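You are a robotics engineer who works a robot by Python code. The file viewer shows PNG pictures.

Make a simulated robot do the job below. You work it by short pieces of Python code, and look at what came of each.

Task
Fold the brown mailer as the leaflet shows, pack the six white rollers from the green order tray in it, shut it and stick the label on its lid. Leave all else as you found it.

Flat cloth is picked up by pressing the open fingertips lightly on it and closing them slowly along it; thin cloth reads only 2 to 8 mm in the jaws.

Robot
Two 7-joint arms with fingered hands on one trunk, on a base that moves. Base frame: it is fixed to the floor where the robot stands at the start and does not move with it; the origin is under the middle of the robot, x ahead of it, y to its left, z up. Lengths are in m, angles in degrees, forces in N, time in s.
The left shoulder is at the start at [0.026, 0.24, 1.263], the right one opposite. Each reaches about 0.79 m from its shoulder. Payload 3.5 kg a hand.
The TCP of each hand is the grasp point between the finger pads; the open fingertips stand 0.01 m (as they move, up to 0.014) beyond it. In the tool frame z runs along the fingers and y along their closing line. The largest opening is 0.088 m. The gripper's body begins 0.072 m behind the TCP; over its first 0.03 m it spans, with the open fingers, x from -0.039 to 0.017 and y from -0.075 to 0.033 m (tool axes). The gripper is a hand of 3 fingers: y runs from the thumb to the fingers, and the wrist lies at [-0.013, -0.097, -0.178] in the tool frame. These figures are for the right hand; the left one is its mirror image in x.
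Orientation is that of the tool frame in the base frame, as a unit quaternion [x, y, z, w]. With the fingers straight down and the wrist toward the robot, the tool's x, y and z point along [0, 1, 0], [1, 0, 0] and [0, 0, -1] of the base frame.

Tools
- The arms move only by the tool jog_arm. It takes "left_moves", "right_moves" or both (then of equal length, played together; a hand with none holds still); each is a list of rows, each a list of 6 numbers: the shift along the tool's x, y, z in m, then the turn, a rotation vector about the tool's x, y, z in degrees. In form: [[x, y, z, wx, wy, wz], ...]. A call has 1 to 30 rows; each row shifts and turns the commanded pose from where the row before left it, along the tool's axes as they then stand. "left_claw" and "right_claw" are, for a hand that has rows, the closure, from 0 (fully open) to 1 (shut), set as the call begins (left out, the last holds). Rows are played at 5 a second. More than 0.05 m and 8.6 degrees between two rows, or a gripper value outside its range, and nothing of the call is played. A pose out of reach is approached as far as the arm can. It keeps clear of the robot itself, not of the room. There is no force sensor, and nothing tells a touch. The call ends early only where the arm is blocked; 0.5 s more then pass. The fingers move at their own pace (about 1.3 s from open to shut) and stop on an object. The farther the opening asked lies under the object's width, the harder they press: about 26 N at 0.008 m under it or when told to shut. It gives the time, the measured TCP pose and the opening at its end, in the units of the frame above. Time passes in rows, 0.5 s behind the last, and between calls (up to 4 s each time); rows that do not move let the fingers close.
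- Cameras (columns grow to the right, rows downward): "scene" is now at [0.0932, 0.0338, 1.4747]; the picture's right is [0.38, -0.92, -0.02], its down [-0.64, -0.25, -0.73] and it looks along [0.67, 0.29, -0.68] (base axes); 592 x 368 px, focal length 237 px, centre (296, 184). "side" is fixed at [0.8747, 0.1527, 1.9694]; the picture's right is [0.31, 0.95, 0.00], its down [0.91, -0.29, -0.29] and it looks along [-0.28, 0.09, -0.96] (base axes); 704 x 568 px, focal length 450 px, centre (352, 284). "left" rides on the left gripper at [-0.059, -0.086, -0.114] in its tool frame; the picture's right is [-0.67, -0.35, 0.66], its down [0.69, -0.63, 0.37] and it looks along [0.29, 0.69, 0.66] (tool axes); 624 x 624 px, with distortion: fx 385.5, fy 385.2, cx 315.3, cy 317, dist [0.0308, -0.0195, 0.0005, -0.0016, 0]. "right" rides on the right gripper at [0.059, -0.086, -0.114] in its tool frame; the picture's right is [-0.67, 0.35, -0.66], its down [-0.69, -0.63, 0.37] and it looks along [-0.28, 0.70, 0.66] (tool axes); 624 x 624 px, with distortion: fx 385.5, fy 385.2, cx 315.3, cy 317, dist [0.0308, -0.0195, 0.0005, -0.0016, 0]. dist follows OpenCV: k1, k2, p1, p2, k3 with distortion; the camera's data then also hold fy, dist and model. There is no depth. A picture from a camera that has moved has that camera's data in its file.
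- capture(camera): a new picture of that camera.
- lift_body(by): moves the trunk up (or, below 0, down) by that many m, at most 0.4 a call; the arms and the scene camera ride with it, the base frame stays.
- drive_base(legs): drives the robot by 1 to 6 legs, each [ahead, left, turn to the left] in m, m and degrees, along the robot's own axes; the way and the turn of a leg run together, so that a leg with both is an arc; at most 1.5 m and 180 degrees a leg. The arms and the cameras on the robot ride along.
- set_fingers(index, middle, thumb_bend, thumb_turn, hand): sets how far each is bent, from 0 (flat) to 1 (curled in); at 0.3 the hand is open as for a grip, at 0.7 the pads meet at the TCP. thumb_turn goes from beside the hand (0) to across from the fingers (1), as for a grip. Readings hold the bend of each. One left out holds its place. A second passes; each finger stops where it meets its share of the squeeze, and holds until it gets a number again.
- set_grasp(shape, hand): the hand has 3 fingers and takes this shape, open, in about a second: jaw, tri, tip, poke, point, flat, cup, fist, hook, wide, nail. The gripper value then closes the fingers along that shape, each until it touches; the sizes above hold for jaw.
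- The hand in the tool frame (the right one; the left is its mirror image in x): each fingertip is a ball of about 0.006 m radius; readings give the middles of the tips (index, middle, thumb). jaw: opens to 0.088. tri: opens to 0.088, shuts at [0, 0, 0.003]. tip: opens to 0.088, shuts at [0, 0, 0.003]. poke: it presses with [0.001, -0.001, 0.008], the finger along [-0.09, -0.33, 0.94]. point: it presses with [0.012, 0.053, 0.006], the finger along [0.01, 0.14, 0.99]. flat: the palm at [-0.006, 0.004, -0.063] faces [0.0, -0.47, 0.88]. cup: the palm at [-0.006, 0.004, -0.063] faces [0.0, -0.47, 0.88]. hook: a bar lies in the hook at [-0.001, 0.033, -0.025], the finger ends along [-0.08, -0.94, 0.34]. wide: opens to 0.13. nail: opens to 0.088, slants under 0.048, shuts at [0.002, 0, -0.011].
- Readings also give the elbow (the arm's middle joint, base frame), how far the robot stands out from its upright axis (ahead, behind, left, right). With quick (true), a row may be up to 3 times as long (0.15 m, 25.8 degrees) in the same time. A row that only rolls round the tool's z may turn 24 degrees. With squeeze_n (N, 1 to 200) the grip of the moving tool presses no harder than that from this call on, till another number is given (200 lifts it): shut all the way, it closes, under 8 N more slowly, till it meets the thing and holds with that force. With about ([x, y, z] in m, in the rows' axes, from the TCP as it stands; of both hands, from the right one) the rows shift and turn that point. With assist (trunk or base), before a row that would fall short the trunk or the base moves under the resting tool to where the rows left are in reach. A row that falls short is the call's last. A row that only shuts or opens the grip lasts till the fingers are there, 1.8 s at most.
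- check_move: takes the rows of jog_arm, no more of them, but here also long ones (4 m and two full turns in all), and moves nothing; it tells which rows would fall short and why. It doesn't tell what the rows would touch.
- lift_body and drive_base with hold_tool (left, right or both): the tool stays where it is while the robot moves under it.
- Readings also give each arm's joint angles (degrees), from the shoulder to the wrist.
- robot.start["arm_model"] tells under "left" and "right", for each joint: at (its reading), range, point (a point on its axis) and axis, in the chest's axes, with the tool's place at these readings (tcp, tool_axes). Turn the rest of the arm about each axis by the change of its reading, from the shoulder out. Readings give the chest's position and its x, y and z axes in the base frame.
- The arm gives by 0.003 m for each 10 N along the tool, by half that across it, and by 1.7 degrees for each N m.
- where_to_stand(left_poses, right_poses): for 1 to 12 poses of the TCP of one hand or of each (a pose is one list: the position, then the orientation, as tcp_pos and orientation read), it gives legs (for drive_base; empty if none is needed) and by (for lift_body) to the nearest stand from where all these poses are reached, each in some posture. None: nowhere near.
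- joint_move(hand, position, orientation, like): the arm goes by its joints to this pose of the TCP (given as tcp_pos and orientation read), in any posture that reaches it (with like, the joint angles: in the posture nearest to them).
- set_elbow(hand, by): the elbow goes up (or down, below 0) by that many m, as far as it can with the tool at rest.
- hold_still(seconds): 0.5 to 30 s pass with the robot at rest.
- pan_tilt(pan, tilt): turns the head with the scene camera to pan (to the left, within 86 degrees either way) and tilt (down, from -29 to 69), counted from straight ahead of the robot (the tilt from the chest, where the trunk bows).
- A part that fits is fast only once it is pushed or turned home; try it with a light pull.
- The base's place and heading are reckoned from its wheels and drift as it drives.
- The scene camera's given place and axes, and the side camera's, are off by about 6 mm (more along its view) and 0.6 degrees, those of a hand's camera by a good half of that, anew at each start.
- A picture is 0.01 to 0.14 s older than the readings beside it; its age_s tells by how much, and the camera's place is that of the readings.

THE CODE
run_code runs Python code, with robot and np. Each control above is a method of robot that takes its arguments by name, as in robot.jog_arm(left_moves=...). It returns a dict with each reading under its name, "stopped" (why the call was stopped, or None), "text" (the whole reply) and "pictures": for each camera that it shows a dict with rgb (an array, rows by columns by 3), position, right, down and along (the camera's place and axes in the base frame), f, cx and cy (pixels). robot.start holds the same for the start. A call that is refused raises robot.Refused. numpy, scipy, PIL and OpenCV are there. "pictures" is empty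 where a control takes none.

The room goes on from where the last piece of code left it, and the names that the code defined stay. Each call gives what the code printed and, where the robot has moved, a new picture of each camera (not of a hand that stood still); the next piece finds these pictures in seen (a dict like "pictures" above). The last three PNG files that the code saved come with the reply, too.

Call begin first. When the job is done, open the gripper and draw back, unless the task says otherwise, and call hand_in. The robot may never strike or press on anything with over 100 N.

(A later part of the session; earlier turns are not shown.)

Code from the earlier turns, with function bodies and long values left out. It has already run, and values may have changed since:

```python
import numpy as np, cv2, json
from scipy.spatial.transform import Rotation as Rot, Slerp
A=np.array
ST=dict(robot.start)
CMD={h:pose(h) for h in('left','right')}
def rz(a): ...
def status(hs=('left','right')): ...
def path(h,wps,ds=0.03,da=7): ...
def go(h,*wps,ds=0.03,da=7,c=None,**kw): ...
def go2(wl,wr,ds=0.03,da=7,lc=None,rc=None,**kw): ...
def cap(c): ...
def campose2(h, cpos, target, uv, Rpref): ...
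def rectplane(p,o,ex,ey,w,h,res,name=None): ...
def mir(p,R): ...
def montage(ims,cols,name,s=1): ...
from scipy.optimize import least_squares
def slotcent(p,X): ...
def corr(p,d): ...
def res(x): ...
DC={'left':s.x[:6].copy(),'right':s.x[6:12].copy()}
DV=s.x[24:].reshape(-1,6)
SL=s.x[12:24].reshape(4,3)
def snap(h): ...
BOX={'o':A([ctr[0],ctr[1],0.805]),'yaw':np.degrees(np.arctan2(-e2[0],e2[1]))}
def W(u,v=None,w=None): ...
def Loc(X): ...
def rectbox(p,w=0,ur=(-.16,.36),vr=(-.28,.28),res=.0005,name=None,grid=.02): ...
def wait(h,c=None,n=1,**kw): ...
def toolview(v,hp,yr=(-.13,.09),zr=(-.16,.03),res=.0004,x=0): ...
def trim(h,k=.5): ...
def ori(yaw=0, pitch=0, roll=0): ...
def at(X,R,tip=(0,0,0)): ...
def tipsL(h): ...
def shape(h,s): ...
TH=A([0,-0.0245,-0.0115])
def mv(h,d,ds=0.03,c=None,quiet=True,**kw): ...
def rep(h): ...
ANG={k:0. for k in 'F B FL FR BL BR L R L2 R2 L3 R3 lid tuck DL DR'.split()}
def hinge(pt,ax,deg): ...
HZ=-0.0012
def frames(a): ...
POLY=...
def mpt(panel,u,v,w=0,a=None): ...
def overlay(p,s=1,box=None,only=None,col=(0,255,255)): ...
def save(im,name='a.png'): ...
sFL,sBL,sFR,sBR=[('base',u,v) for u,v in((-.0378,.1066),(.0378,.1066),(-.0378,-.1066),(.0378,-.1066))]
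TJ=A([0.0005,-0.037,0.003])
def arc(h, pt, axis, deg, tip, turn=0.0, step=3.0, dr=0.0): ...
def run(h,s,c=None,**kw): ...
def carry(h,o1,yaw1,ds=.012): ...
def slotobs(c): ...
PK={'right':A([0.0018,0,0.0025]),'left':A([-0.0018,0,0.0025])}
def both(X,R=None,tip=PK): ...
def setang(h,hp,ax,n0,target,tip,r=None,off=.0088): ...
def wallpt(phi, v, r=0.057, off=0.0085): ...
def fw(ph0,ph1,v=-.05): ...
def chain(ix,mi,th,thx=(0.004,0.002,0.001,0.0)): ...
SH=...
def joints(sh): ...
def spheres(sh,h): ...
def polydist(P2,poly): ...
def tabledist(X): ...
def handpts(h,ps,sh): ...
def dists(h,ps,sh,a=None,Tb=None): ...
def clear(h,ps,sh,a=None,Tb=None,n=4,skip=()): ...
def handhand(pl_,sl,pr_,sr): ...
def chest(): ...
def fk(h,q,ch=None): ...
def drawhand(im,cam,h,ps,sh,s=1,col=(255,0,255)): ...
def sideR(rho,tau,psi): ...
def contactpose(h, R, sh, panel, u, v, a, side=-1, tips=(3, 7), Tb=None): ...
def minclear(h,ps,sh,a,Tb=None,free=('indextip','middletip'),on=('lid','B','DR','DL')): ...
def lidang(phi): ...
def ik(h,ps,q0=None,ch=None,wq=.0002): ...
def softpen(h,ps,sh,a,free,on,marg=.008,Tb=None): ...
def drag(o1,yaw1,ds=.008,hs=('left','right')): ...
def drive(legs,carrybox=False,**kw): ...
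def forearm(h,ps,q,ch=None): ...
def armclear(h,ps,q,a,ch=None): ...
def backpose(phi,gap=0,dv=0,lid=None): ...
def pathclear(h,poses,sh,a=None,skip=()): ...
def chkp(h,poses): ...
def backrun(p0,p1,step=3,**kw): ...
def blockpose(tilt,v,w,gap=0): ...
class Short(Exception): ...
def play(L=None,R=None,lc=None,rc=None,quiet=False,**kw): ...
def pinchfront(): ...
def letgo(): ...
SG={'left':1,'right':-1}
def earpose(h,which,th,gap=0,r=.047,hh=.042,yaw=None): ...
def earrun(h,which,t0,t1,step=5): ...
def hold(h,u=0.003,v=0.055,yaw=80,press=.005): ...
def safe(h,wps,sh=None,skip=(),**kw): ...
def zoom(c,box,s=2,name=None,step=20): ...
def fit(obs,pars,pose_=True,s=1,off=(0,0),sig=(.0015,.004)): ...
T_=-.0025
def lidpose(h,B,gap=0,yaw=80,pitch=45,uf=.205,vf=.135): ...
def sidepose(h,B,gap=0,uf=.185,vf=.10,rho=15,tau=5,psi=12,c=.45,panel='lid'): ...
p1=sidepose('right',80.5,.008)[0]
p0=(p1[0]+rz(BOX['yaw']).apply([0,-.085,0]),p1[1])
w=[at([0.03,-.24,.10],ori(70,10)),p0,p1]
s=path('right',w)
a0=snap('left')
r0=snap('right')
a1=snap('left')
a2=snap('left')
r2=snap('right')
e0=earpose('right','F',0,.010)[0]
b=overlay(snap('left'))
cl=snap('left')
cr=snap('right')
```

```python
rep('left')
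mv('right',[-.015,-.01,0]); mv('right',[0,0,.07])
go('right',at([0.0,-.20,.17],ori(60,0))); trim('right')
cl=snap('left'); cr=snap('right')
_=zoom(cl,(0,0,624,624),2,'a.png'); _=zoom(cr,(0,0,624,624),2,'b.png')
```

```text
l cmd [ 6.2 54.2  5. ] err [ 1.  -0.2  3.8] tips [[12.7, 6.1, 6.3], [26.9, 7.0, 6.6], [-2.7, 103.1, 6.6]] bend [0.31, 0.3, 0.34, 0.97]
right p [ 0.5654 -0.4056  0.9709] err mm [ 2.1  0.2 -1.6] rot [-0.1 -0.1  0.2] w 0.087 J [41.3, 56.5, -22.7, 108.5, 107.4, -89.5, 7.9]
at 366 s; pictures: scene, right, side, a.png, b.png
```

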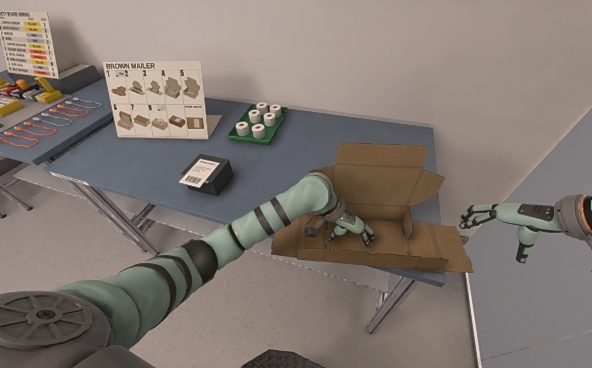

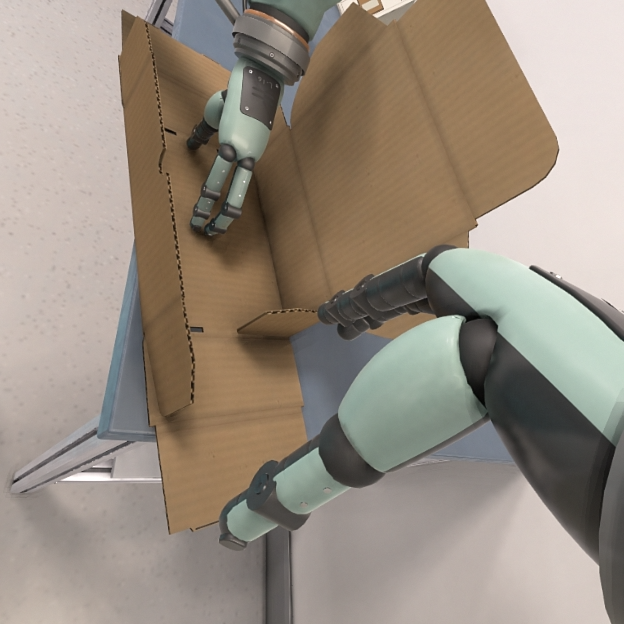

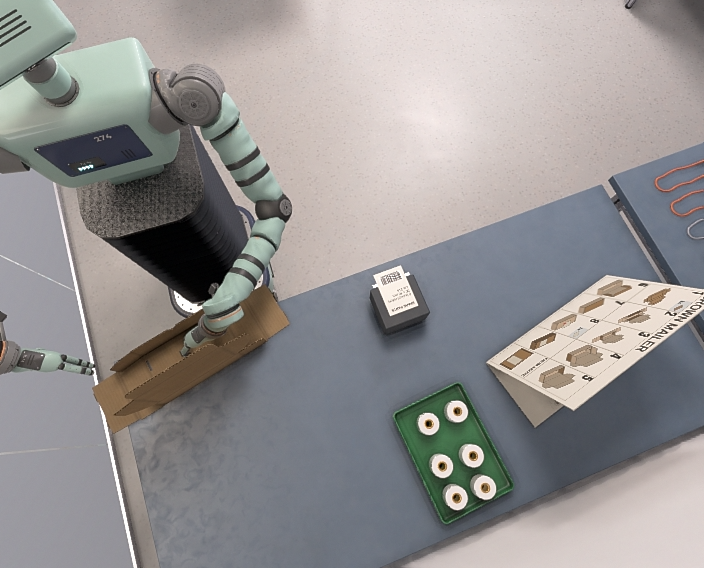

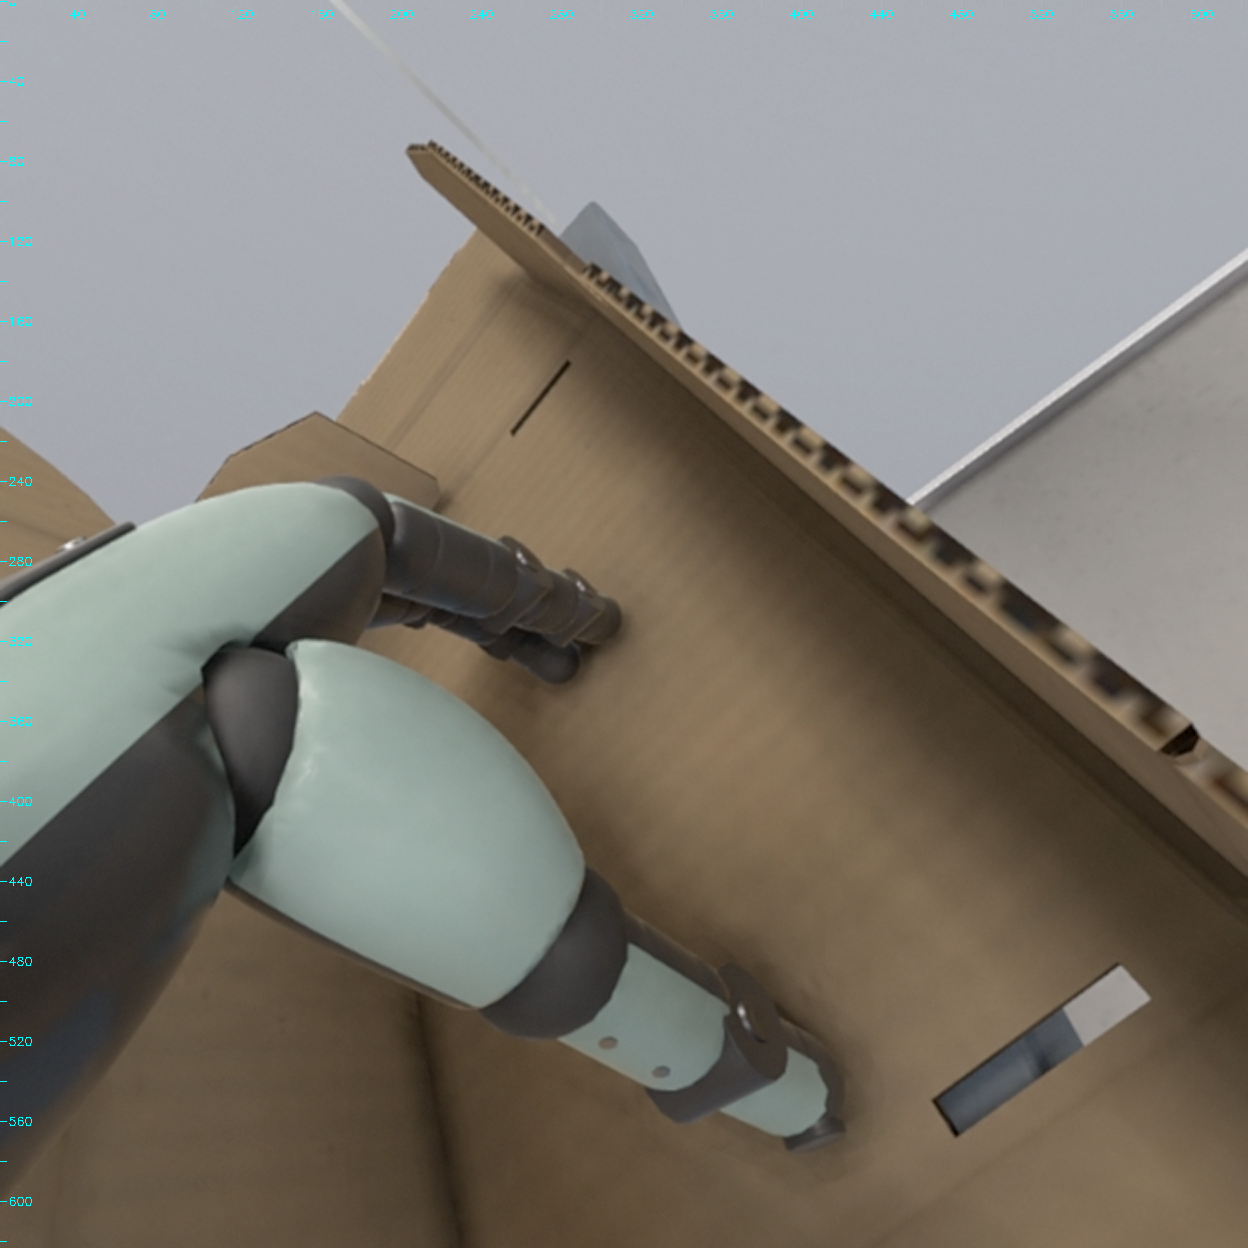

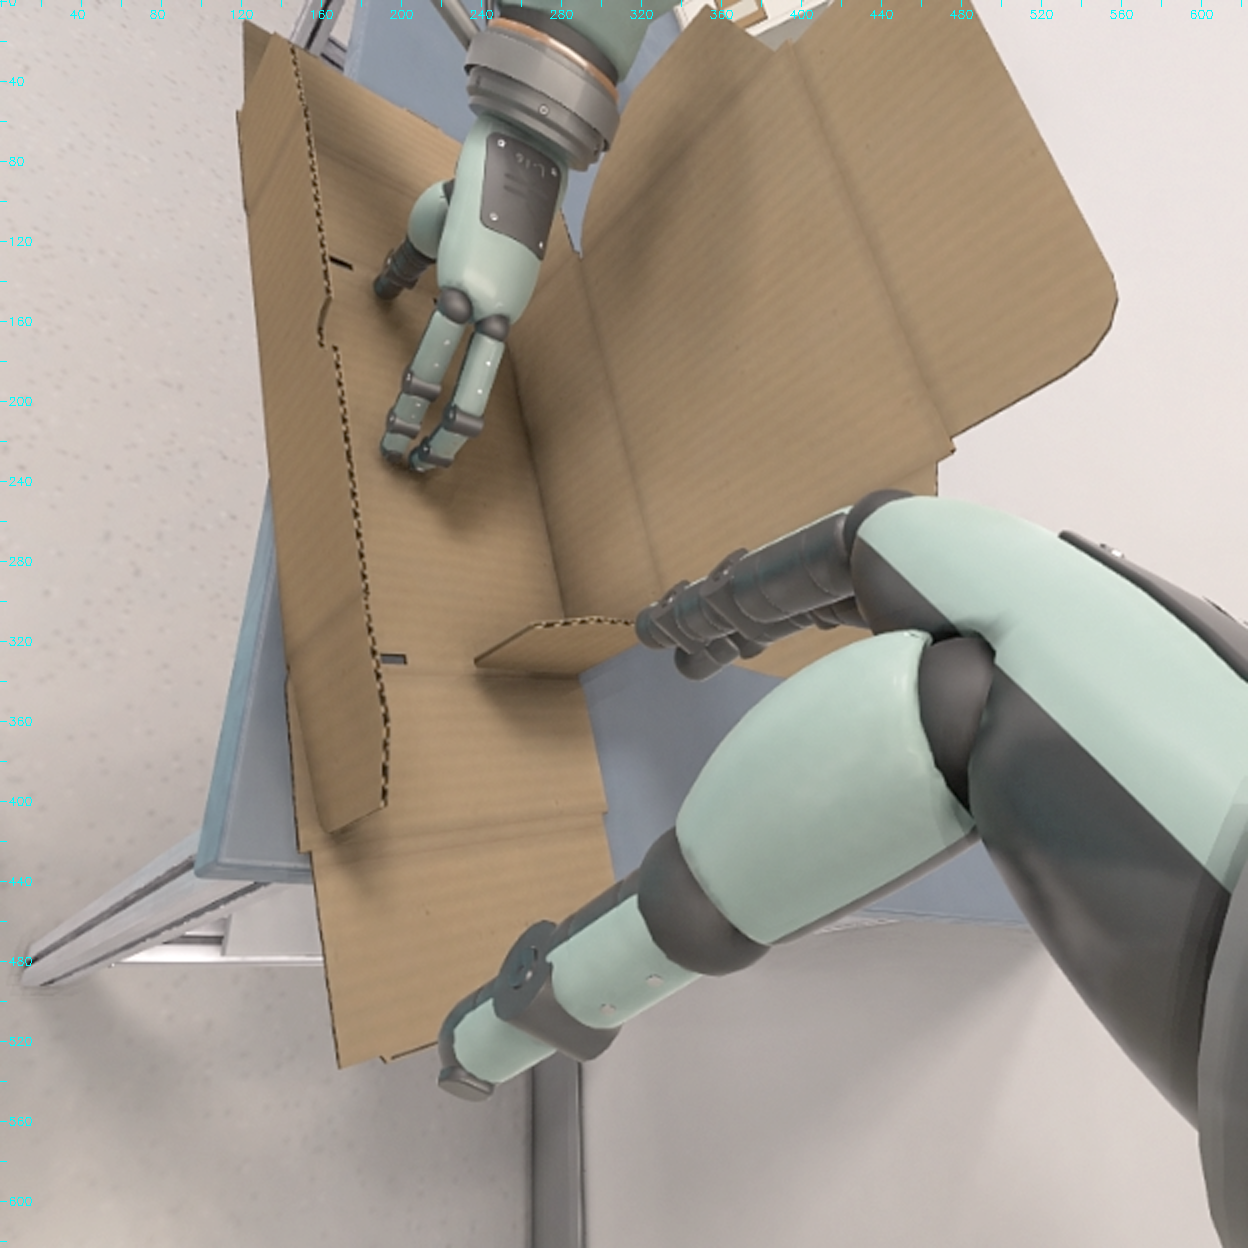

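```python
BOX['yaw']=17; BOX['o']=A([0.585,-0.2,0.8025]); ANG['FR']=10
fit([(cl,sFL,(1041,1050)),(cl,sFR,(541,398)),(cl,('BR',.121,-.177),(316,414)),(cl,('F',-.138,.110),(1160,748)),(cl,('FR',-.121,-.177),(406,153)),
 (cr,('R',-.0725,-.180),(300,851)),(cr,('R',.0725,-.180),(607,811)),(cr,('R3',-.0655,-.252),(341,1066)),(cr,('L3',-.0655,.252),(245,24)),(cr,('FR',-.121,-.177,T_),(382,805)),(cr,('F',-.138,-.011,T_),(333,346)),(cr,('lid',.277,-.102),(953,452)),(cr,('BR',.121,-.177,T_),(535,629))],['F','B','BR','FR','lid'],s=2)
hp=at([0.012,-0.012,.002],ori(-90,0)); hp2=at([0.012,-0.012,.009],ori(-90,0))
print(clear('left',hp2,0,n=8,skip=['indextip','middletip','thumbtip']),ik('left',hp))
for th in(0,90,132): print(handhand(hp2,0,earpose('right','F',th)[0],0),ik('right',earpose('right','F',th)[0])[:2])
```

```text
box [ 0.5841 -0.1915  0.8025] 15.54 {'F': '90.2±0.3', 'B': '88.5±0.4', 'BR': '91.0±0.8', 'FR': '4.2±0.6', 'lid': '-2.0±1.1'} res [-1.4 -1.1 -2.3 -2.6 -1.4 -1.9  0.7  0.6  4.2  4.6  1.8 -1.2  0.8 -1.   0.7  0.6 -0.1 -0.2 -1.7  0.9  0.2  0.5 -0.2  0.4 -2.3 -1. ]
  cam [1.8 1.1 4. ] [-0.2   0.02  0.44]
  cam [-1.8 -0.9  0.9] [ 0.28 -0.16 -0.14]
thumb-base:9 thumb-table:11 index-base:12 wrist-lid:12 middle-base:14 index-table:14 wrist-DL:15 wrist-tuck:16 (array([ 45.9709,  15.1626, -34.5541,  73.707 ,  78.7088, -78.9852, -14.6498]), np.float64(3.948241109221227e-07), array([0.3564, 0.0704, 0.9694]))
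index/middletip:121 (array([ 30.086 ,  43.299 , -20.1134,  88.0704, 119.2069, -95.8117, -40.8292]), np.float64(2.931699219029729e-07))
middle/middle:55 (array([ 46.0296,  34.4987, -28.5135,  68.1373, 121.5676, -99.6115, -48.1042]), np.float64(3.68724845303118e-06))
index/middletip:31 (array([ 45.9745,  32.96  , -30.6593,  71.5006, 119.9249, -97.7683, -46.0474]), np.float64(3.91667141228545e-06))
at 366 s; pictures: none, as the robot has not moved
```

```python
def res2(x): return np.r_[res(x),(x[12:24].reshape(4,3)[:,2]-0.8025)/.0003]
s2=least_squares(res2,np.r_[DC['left'],DC['right'],SL.ravel(),DV.ravel()],x_scale=.003); print(s2.cost,s2.x[:6],s2.x[6:12])
DC={'left':s2.x[:6].copy(),'right':s2.x[6:12].copy()}
mv('left',[0,0,.016]); Rl=ori(-85,0)
go('left',at([0.006,-0.012,.024],Rl)); trim('left'); go('left',at([0.006,-0.012,.001],Rl),ds=.005,quiet=True); rep('left')
e0=earpose('right','F',4,.010)[0]
safe('right',[(e0[0]+[0,0,.07],e0[1])],0); trim('right'); go('right',e0,ds=.015,quiet=True)
ims=[]
for t0,t1 in((4,30),(30,55)):
    earrun('right','F',t0,t1); ANG['FR']=t1; rep('left'); ims.append(overlay(snap('left')))
montage(ims,2,'a.png')
```

```text
31.513815401480755 [ 0.003  -0.0024  0.0083 -0.0008  0.0026  0.0013] [-0.0012 -0.0001 -0.0028  0.0054  0.0042  0.0056]
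left p [ 0.5937 -0.2035  0.8275] err mm [ 0.6 -2.   1. ] rot [ 0.1  0.  -0.1] w 0.0827 J [44.8, 15.8, -33.5, 81.7, 75.2, -82.9, -3.3]
l cmd [  6. -12.   1.] err [2.3 0.2 6. ] tips [[7.8, -60.0, 5.0], [22.3, -60.8, 6.2], [3.4, 38.6, 4.8]] bend [0.31, 0.3, 0.33, 0.97]
clear middletip-FR:47 at 4/5
right p [ 0.5347 -0.4185  0.9094] err mm [-0.9 -0.1  0.4] rot [ 0.1 -0.3  0. ] w 0.087 J [33.1, 50.6, -18.9, 96.9, 126.8, -98.3, -31.2]
l cmd [  6. -12.   1.] err [ 3.1 -0.4  6.2] tips [[8.7, -60.5, 5.2], [23.2, -60.7, 5.3], [5.4, 37.7, 5.7]] bend [0.31, 0.3, 0.3, 0.97]
l cmd [  6. -12.   1.] err [ 1.9 -0.2 11.1] tips [[8.2, -60.4, 10.6], [23.1, -61.3, 10.6], [1.6, 36.4, 9.4]] bend [0.31, 0.3, 0.38, 0.99]
at 377 s; pictures: scene, right, left, side, a.png
```

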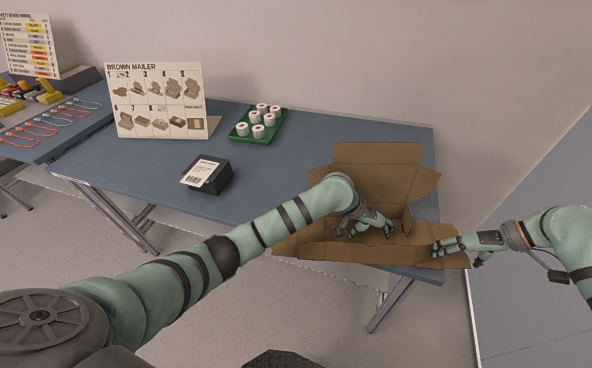

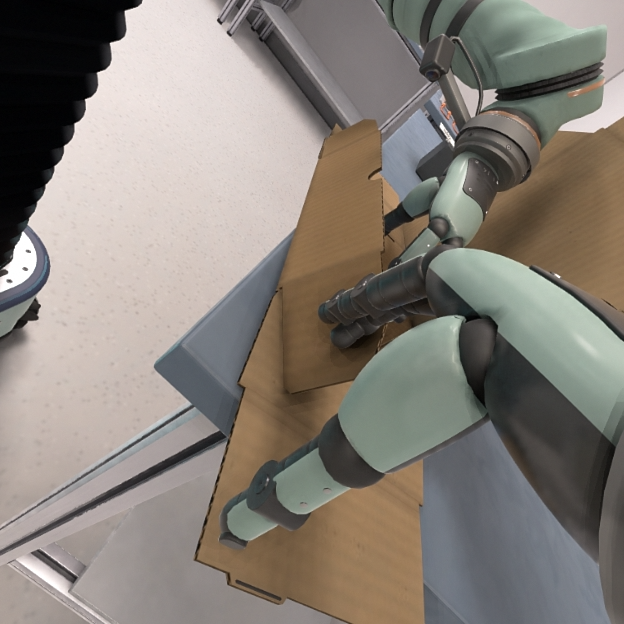

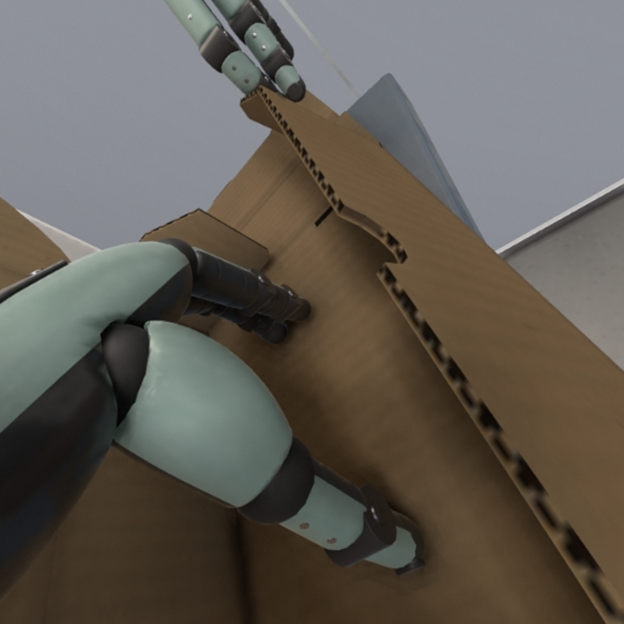

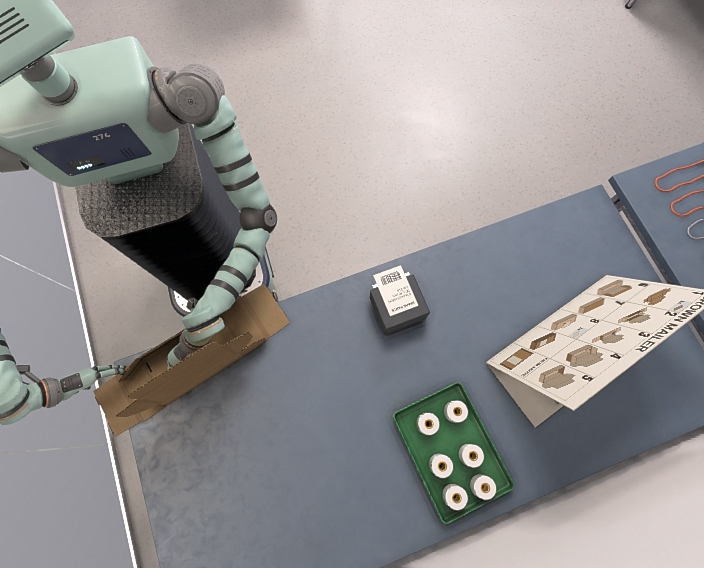

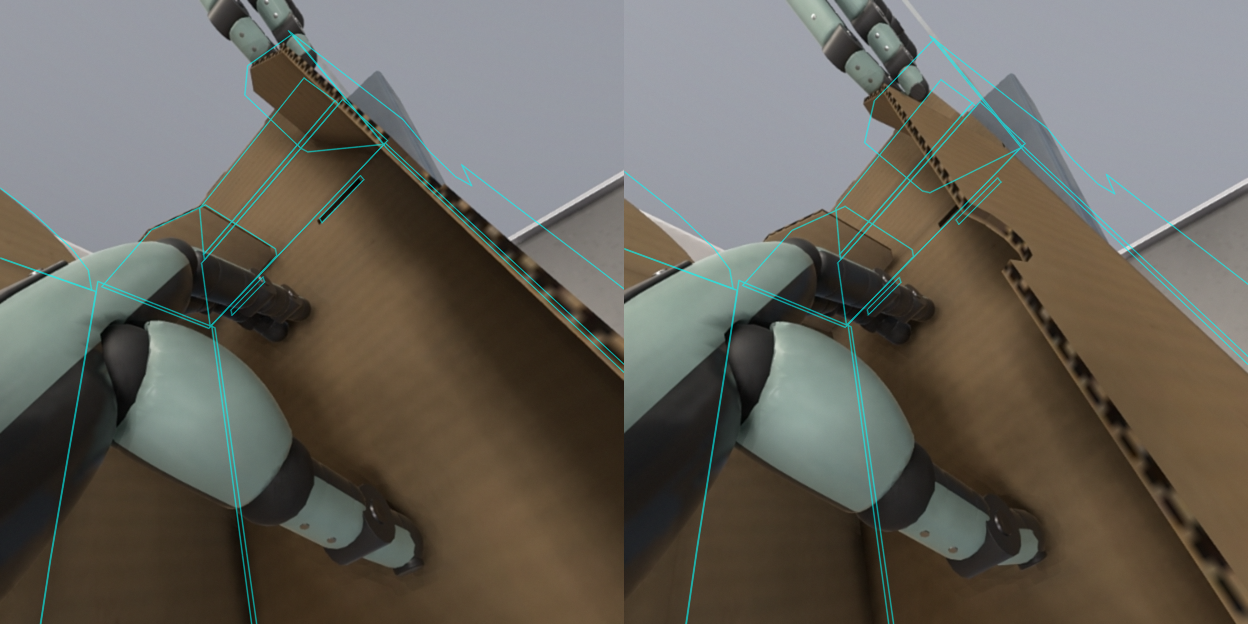

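```python
ANG['FR']=4
earrun('right','F',55,4); go('right',earpose('right','F',4,.015)[0],quiet=True); rep('left')
mv('left',[0,0,.022]); ANG['FR']=8
cl=snap('left'); cr=snap('right'); sd=snap('side')
montage([overlay(cl,1.2),overlay(cr,1.2)],2,'a.png')
```

```text
l cmd [  6. -12.   1.] err [ 0.7 -2.7  8. ] tips [[6.2, -62.9, 7.1], [20.3, -63.9, 7.8], [2.9, 34.9, 6.3]] bend [0.31, 0.3, 0.33, 0.97]
at 382 s; pictures: scene, right, left, side, a.png
```

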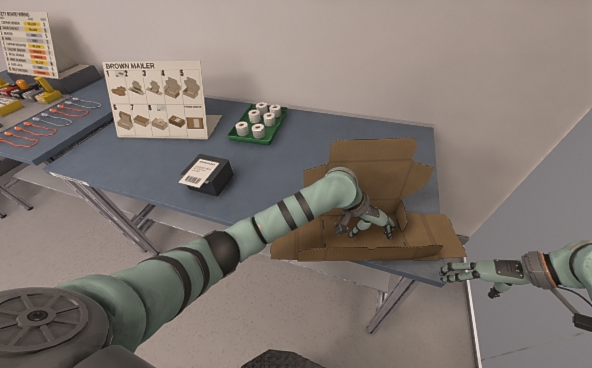

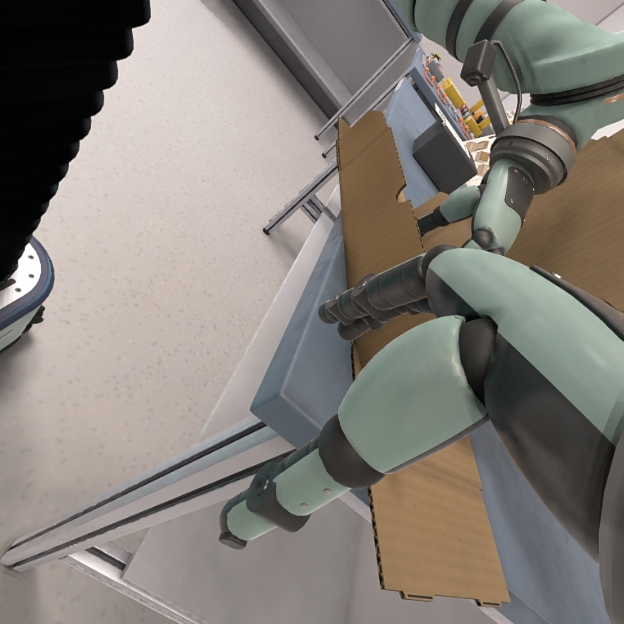

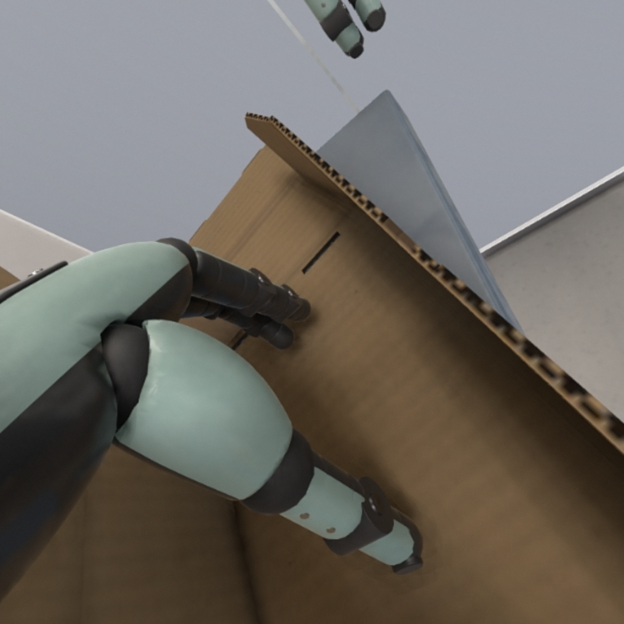

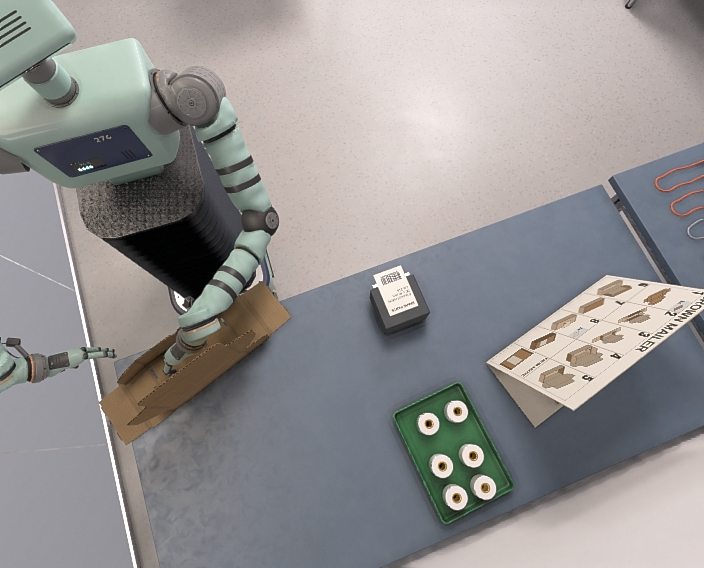

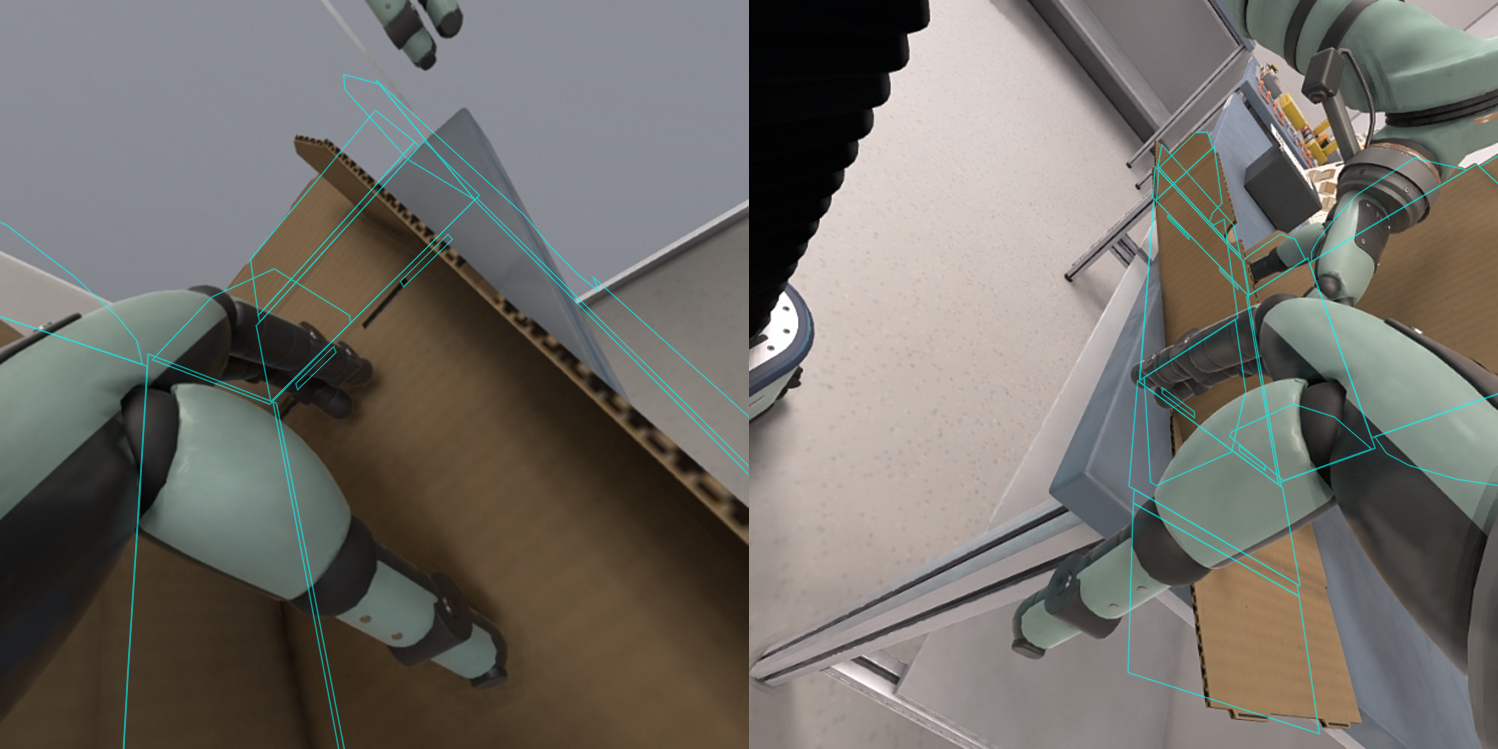

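```python
BOX['yaw']=22; BOX['o']=A([0.60,-0.183,0.8025])
go('left',CMD['left'][0]+rz(22).apply([-.015,0,.03]),CMD['left'][0]+rz(22).apply([-.03,0,.10]),ds=.015,quiet=True)
def look(hs=('left','right'),u=-.06,v=.13,w=.15,yaw=20,pitch=-5):
    t={h:at([u,SG[h]*v,w],ori(-SG[h]*yaw,pitch)) for h in hs}
    for h in hs: safe(h,[t[h]],quiet=True); trim(h)
    return [snap(h) for h in hs]
mv('right',[0,0,.09])
cl,=look(('left',),u=-.03,v=.12,yaw=35); cr,=look(('right',),u=-.07,v=.15,yaw=15)
montage([overlay(cl,1.2),overlay(cr,1.2)],2,'a.png');_=zoom(cl,(0,0,624,624),2,'b.png'); _=zoom(cr,(0,0,624,624),2,'c.png')
```

```text
at 391 s; pictures: scene, right, left, side, a.png, b.png, c.png
```

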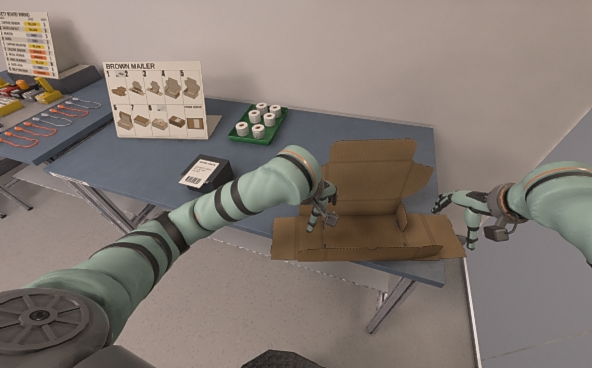

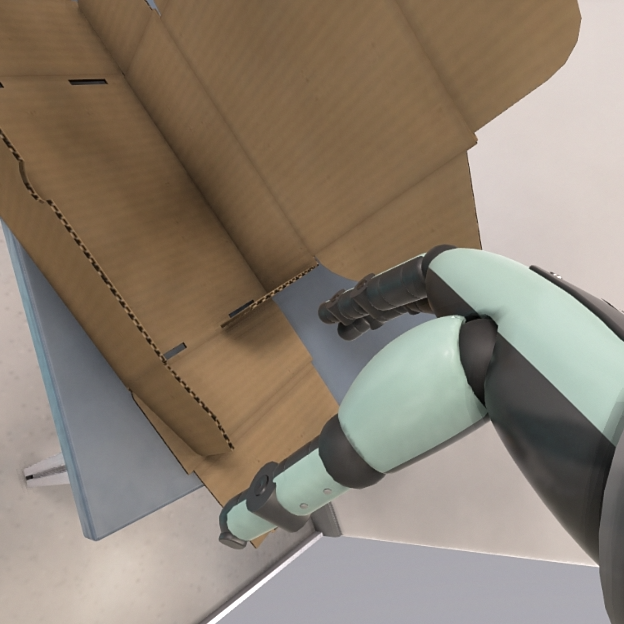

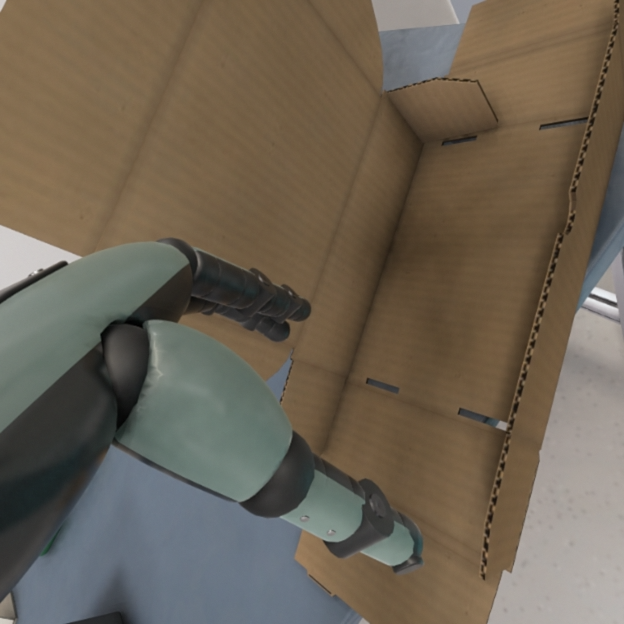

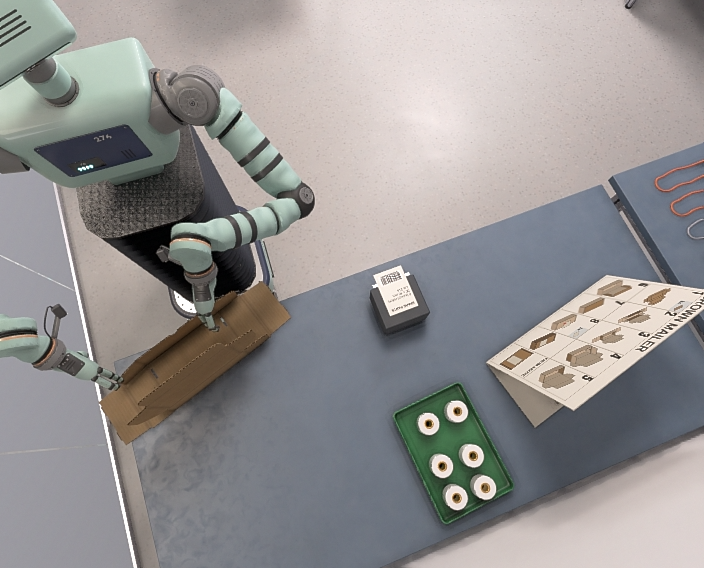

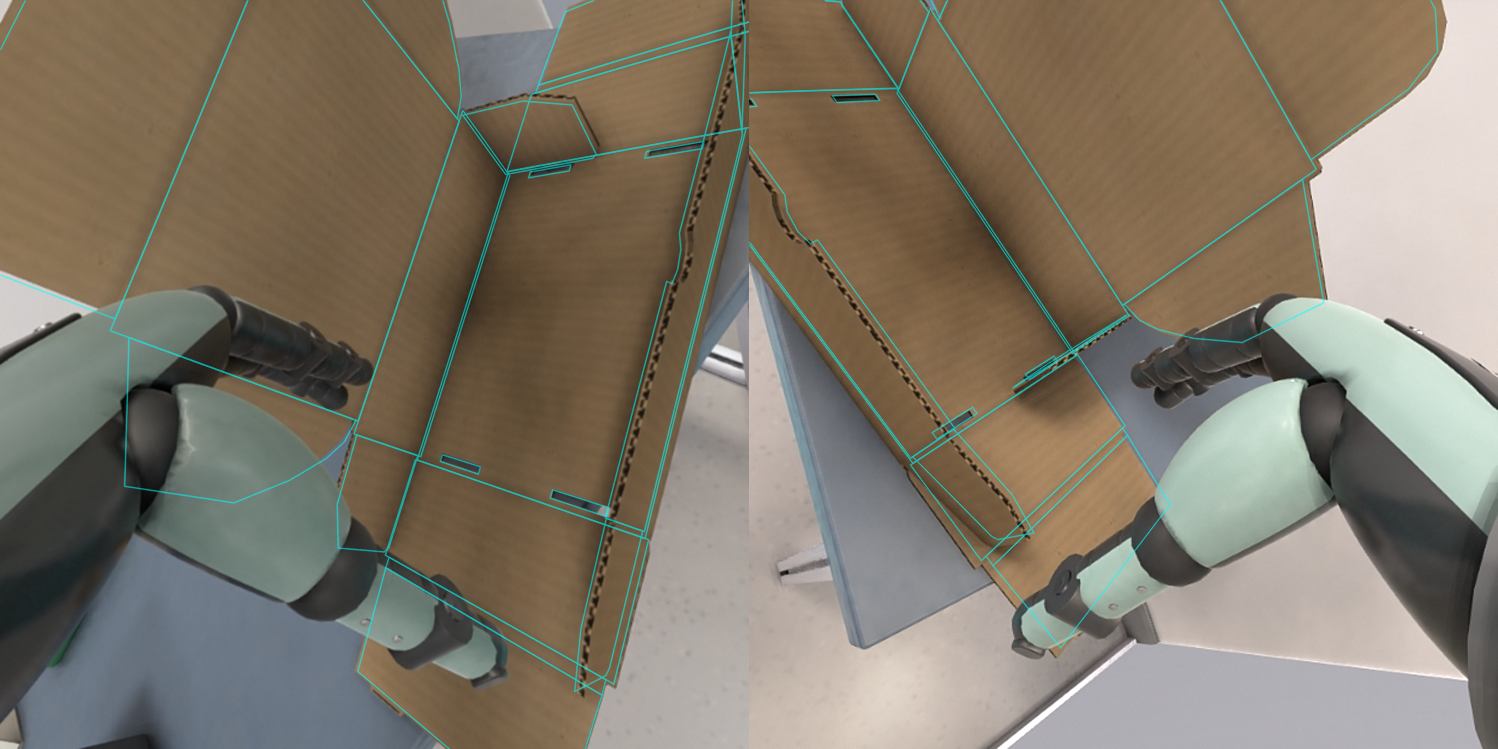

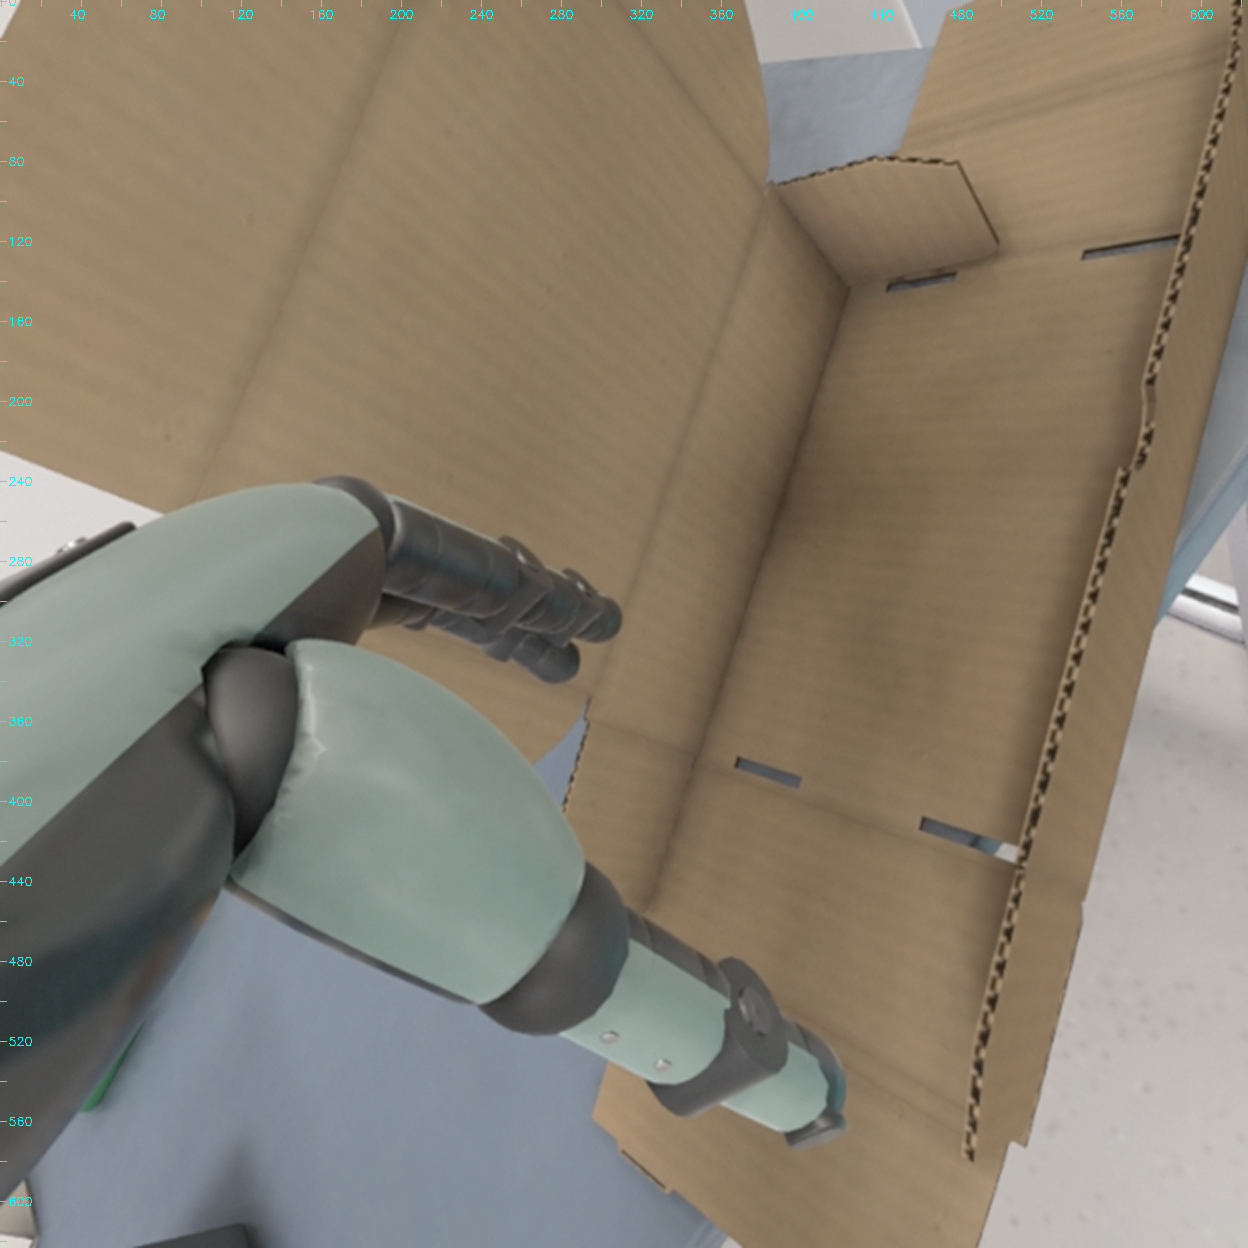

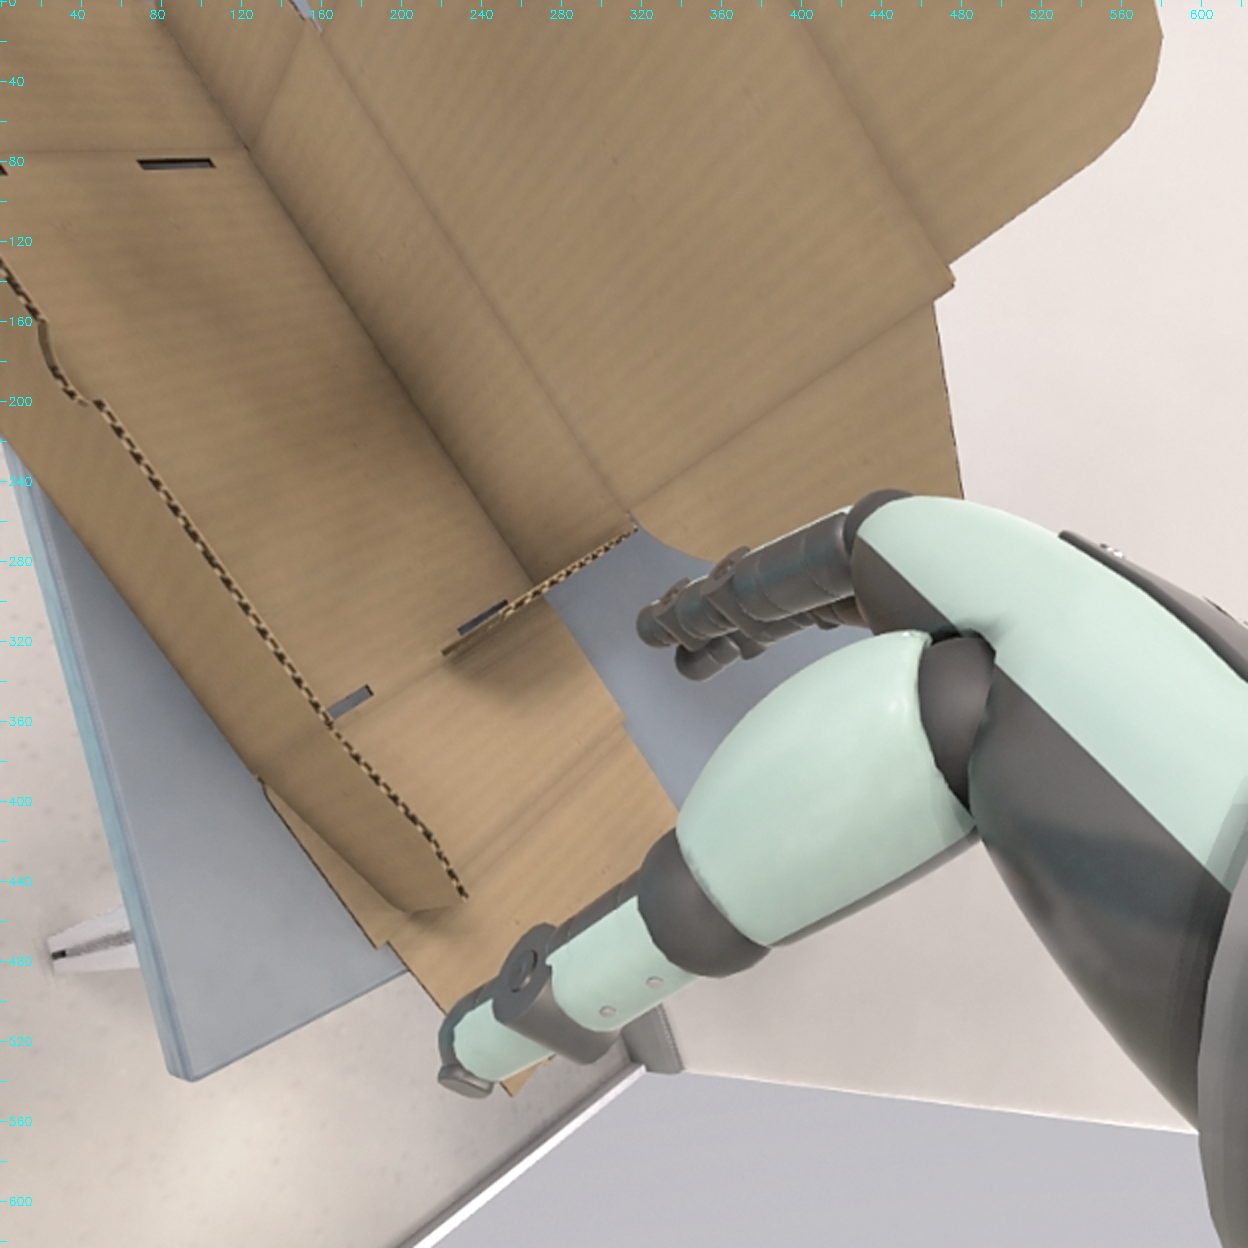

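```python
np.set_printoptions(precision=4,suppress=True,linewidth=160)
for k,v in SH.items(): print(k, v.round(4).tolist())
print(POLY, HZ, TH,TJ,PK)
cl=snap('left'); cr=snap('right'); cs=snap('side'); cc_=snap('scene')
save(overlay(cl,2),'l.png'); save(overlay(cr,2),'r.png'); save(overlay(cs,2),'s.png')
```

```text
jaw0 [[0.007, 0.025, -0.068], [0.006, 0.041, -0.026], [0.005, 0.048, -0.009], [0.004, 0.049, 0.002], [-0.011, 0.025, -0.068], [-0.011, 0.051, -0.034], [-0.01, 0.053, -0.011], [-0.009, 0.0495, 0.003], [0.004, -0.022, -0.08], [0.002, -0.04, -0.043], [0.001, -0.051, -0.0136], [0.0, -0.0505, 0.001]]
jaw.5 [[0.007, 0.025, -0.068], [0.006, 0.039, -0.026], [0.005, 0.035, -0.006], [0.004, 0.028, 0.004], [-0.011, 0.025, -0.068], [-0.011, 0.044, -0.031], [-0.01, 0.037, -0.007], [-0.009, 0.0285, 0.003], [0.004, -0.025, -0.08], [0.002, -0.036, -0.043], [0.001, -0.038, -0.012], [0.0, -0.0286, 0.003]]
jaw1 [[0.007, 0.025, -0.068], [0.006, 0.019, -0.024], [0.005, 0.012, -0.006], [0.004, 0.006, 0.003], [-0.011, 0.025, -0.068], [-0.011, 0.028, -0.027], [-0.01, 0.015, -0.007], [-0.009, 0.006, 0.003], [0.004, -0.025, -0.08], [0.002, -0.028, -0.04], [0.001, -0.017, -0.012], [0.0, -0.007, 0.003]]
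poke [[0.007, 0.025, -0.068], [0.006, 0.013, -0.024], [0.005, 0.006, -0.006], [0.002, 0.0, 0.002], [-0.011, 0.025, -0.068], [-0.011, 0.025, -0.025], [-0.01, 0.0, -0.027], [-0.009, -0.003, -0.04], [0.004, -0.026, -0.079], [0.002, -0.039, -0.042], [0.001, -0.018, -0.018], [0.0, -0.002, -0.034]]
point [[0.007, 0.025, -0.068], [0.009, 0.04, -0.028], [0.01, 0.049, -0.01], [0.011, 0.052, 0.0], [-0.011, 0.025, -0.068], [-0.011, 0.025, -0.025], [-0.01, 0.0, -0.027], [-0.009, -0.003, -0.04], [0.006, -0.025, -0.079], [0.012, -0.015, -0.04], [0.015, 0.01, -0.018], [0.015, 0.026, -0.023]]
nail [[0.007, 0.025, -0.068], [0.006, 0.046, -0.035], [0.005, 0.035, -0.015], [0.001, 0.024, -0.01], [-0.011, 0.025, -0.068], [-0.011, 0.025, -0.025], [-0.01, 0.0, -0.027], [-0.009, -0.003, -0.04], [0.004, -0.025, -0.08], [0.002, -0.04, -0.044], [0.001, -0.047, -0.017], [0.0, -0.0245, -0.0115]]
hook [[0.007, 0.025, -0.068], [0.006, 0.053, -0.036], [0.005, 0.042, -0.016], [0.004, 0.028, -0.014], [-0.011, 0.025, -0.068], [-0.011, 0.054, -0.036], [-0.01, 0.046, -0.013], [-0.009, 0.031, -0.009], [0.012, -0.03, -0.082], [0.033, 0.0, -0.06], [0.04, 0.028, -0.043], [0.042, 0.04, -0.035]]
flat [[0.007, 0.025, -0.068], [0.006, 0.06, -0.046], [0.005, 0.074, -0.031], [0.004, 0.082, -0.021], [-0.011, 0.025, -0.068], [-0.011, 0.062, -0.046], [-0.01, 0.08, -0.027], [-0.009, 0.09, -0.0155], [0.012, -0.03, -0.082], [0.03, 0.0, -0.06], [0.033, 0.034, -0.047], [0.034, 0.048, -0.04]]
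{'base': [[(-0.071, -0.113), (-0.071, 0.113), (0.071, 0.113), (0.071, -0.113)], [(-0.0525, 0.1043), (-0.023100000000000002, 0.1043), (-0.023100000000000002, 0.109), (-0.0525, 0.109)], [(0.023100000000000002, 0.1043), (0.0525, 0.1043), (0.0525, 0.109), (0.023100000000000002, 0.109)], [(-0.0525, -0.1043), (-0.023100000000000002, -0.1043), (-0.023100000000000002, -0.109), (-0.0525, -0.109)], [(0.023100000000000002, -0.1043), (0.0525, -0.1043), (0.0525, -0.109), (0.023100000000000002, -0.109)]], 'F': [[(-0.071, -0.11), (-0.138, -0.11), (-0.138, -0.011), (-0.13, -0.008), (-0.127, 0), (-0.13, 0.008), (-0.138, 0.011), (-0.138, 0.11), (-0.071, 0.11)]], 'B': [[(0.071, -0.11), (0.139, -0.11), (0.139, 0.11), (0.071, 0.11)]], 'lid': [[(0.139, -0.102), (0.277, -0.102), (0.277, 0.102), (0.139, 0.102)]], 'tuck': [[(0.277, -0.097), (0.319, -0.097), (0.332, -0.092), (0.337, -0.079), (0.337, 0.079), (0.332, 0.092), (0.319, 0.097), (0.277, 0.097)]], 'FL': [[(-0.0745, 0.11), (-0.0745, 0.174), (-0.078, 0.177), (-0.121, 0.177), (-0.1335, 0.152), (-0.1365, 0.11)]], 'BL': [[(0.0745, 0.11), (0.0745, 0.174), (0.078, 0.177), (0.121, 0.177), (0.1335, 0.152), (0.1365, 0.11)]], 'DL': [[(0.141, 0.102), (0.144, 0.116), (0.153, 0.128), (0.172, 0.144), (0.199, 0.16), (0.25, 0.16), (0.27, 0.102)]], 'L': [[(-0.0725, 0.113), (-0.0725, 0.18), (0.0725, 0.18), (0.0725, 0.113)]], 'L2': [[(-0.069, 0.18), (-0.069, 0.187), (0.069, 0.187), (0.069, 0.18)]], 'L3': [[(-0.069, 0.187), (-0.0655, 0.252), (0.0655, 0.252), (0.069, 0.187)]], 'FR': [[(-0.0745, -0.11), (-0.0745, -0.174), (-0.078, -0.177), (-0.121, -0.177), (-0.1335, -0.152), (-0.1365, -0.11)]], 'BR': [[(0.0745, -0.11), (0.0745, -0.174), (0.078, -0.177), (0.121, -0.177), (0.1335, -0.152), (0.1365, -0.11)]], 'DR': [[(0.141, -0.102), (0.144, -0.116), (0.153, -0.128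), (0.172, -0.144), (0.199, -0.16), (0.25, -0.16), (0.27, -0.102)]], 'R': [[(-0.0725, -0.113), (-0.0725, -0.18), (0.0725, -0.18), (0.0725, -0.113)]], 'R2': [[(-0.069, -0.18), (-0.069, -0.187), (0.069, -0.187), (0.069, -0.18)]], 'R3': [[(-0.069, -0.187), (-0.0655, -0.252), (0.0655, -0.252), (0.069, -0.187)]]} -0.0012 [ 0.     -0.0245 -0.0115] [ 0.0005 -0.037   0.003 ] {'right': array([0.0018, 0.    , 0.0025]), 'left': array([-0.0018,  0.    ,  0.0025])}
at 391 s; pictures: l.png, r.png, s.png
```

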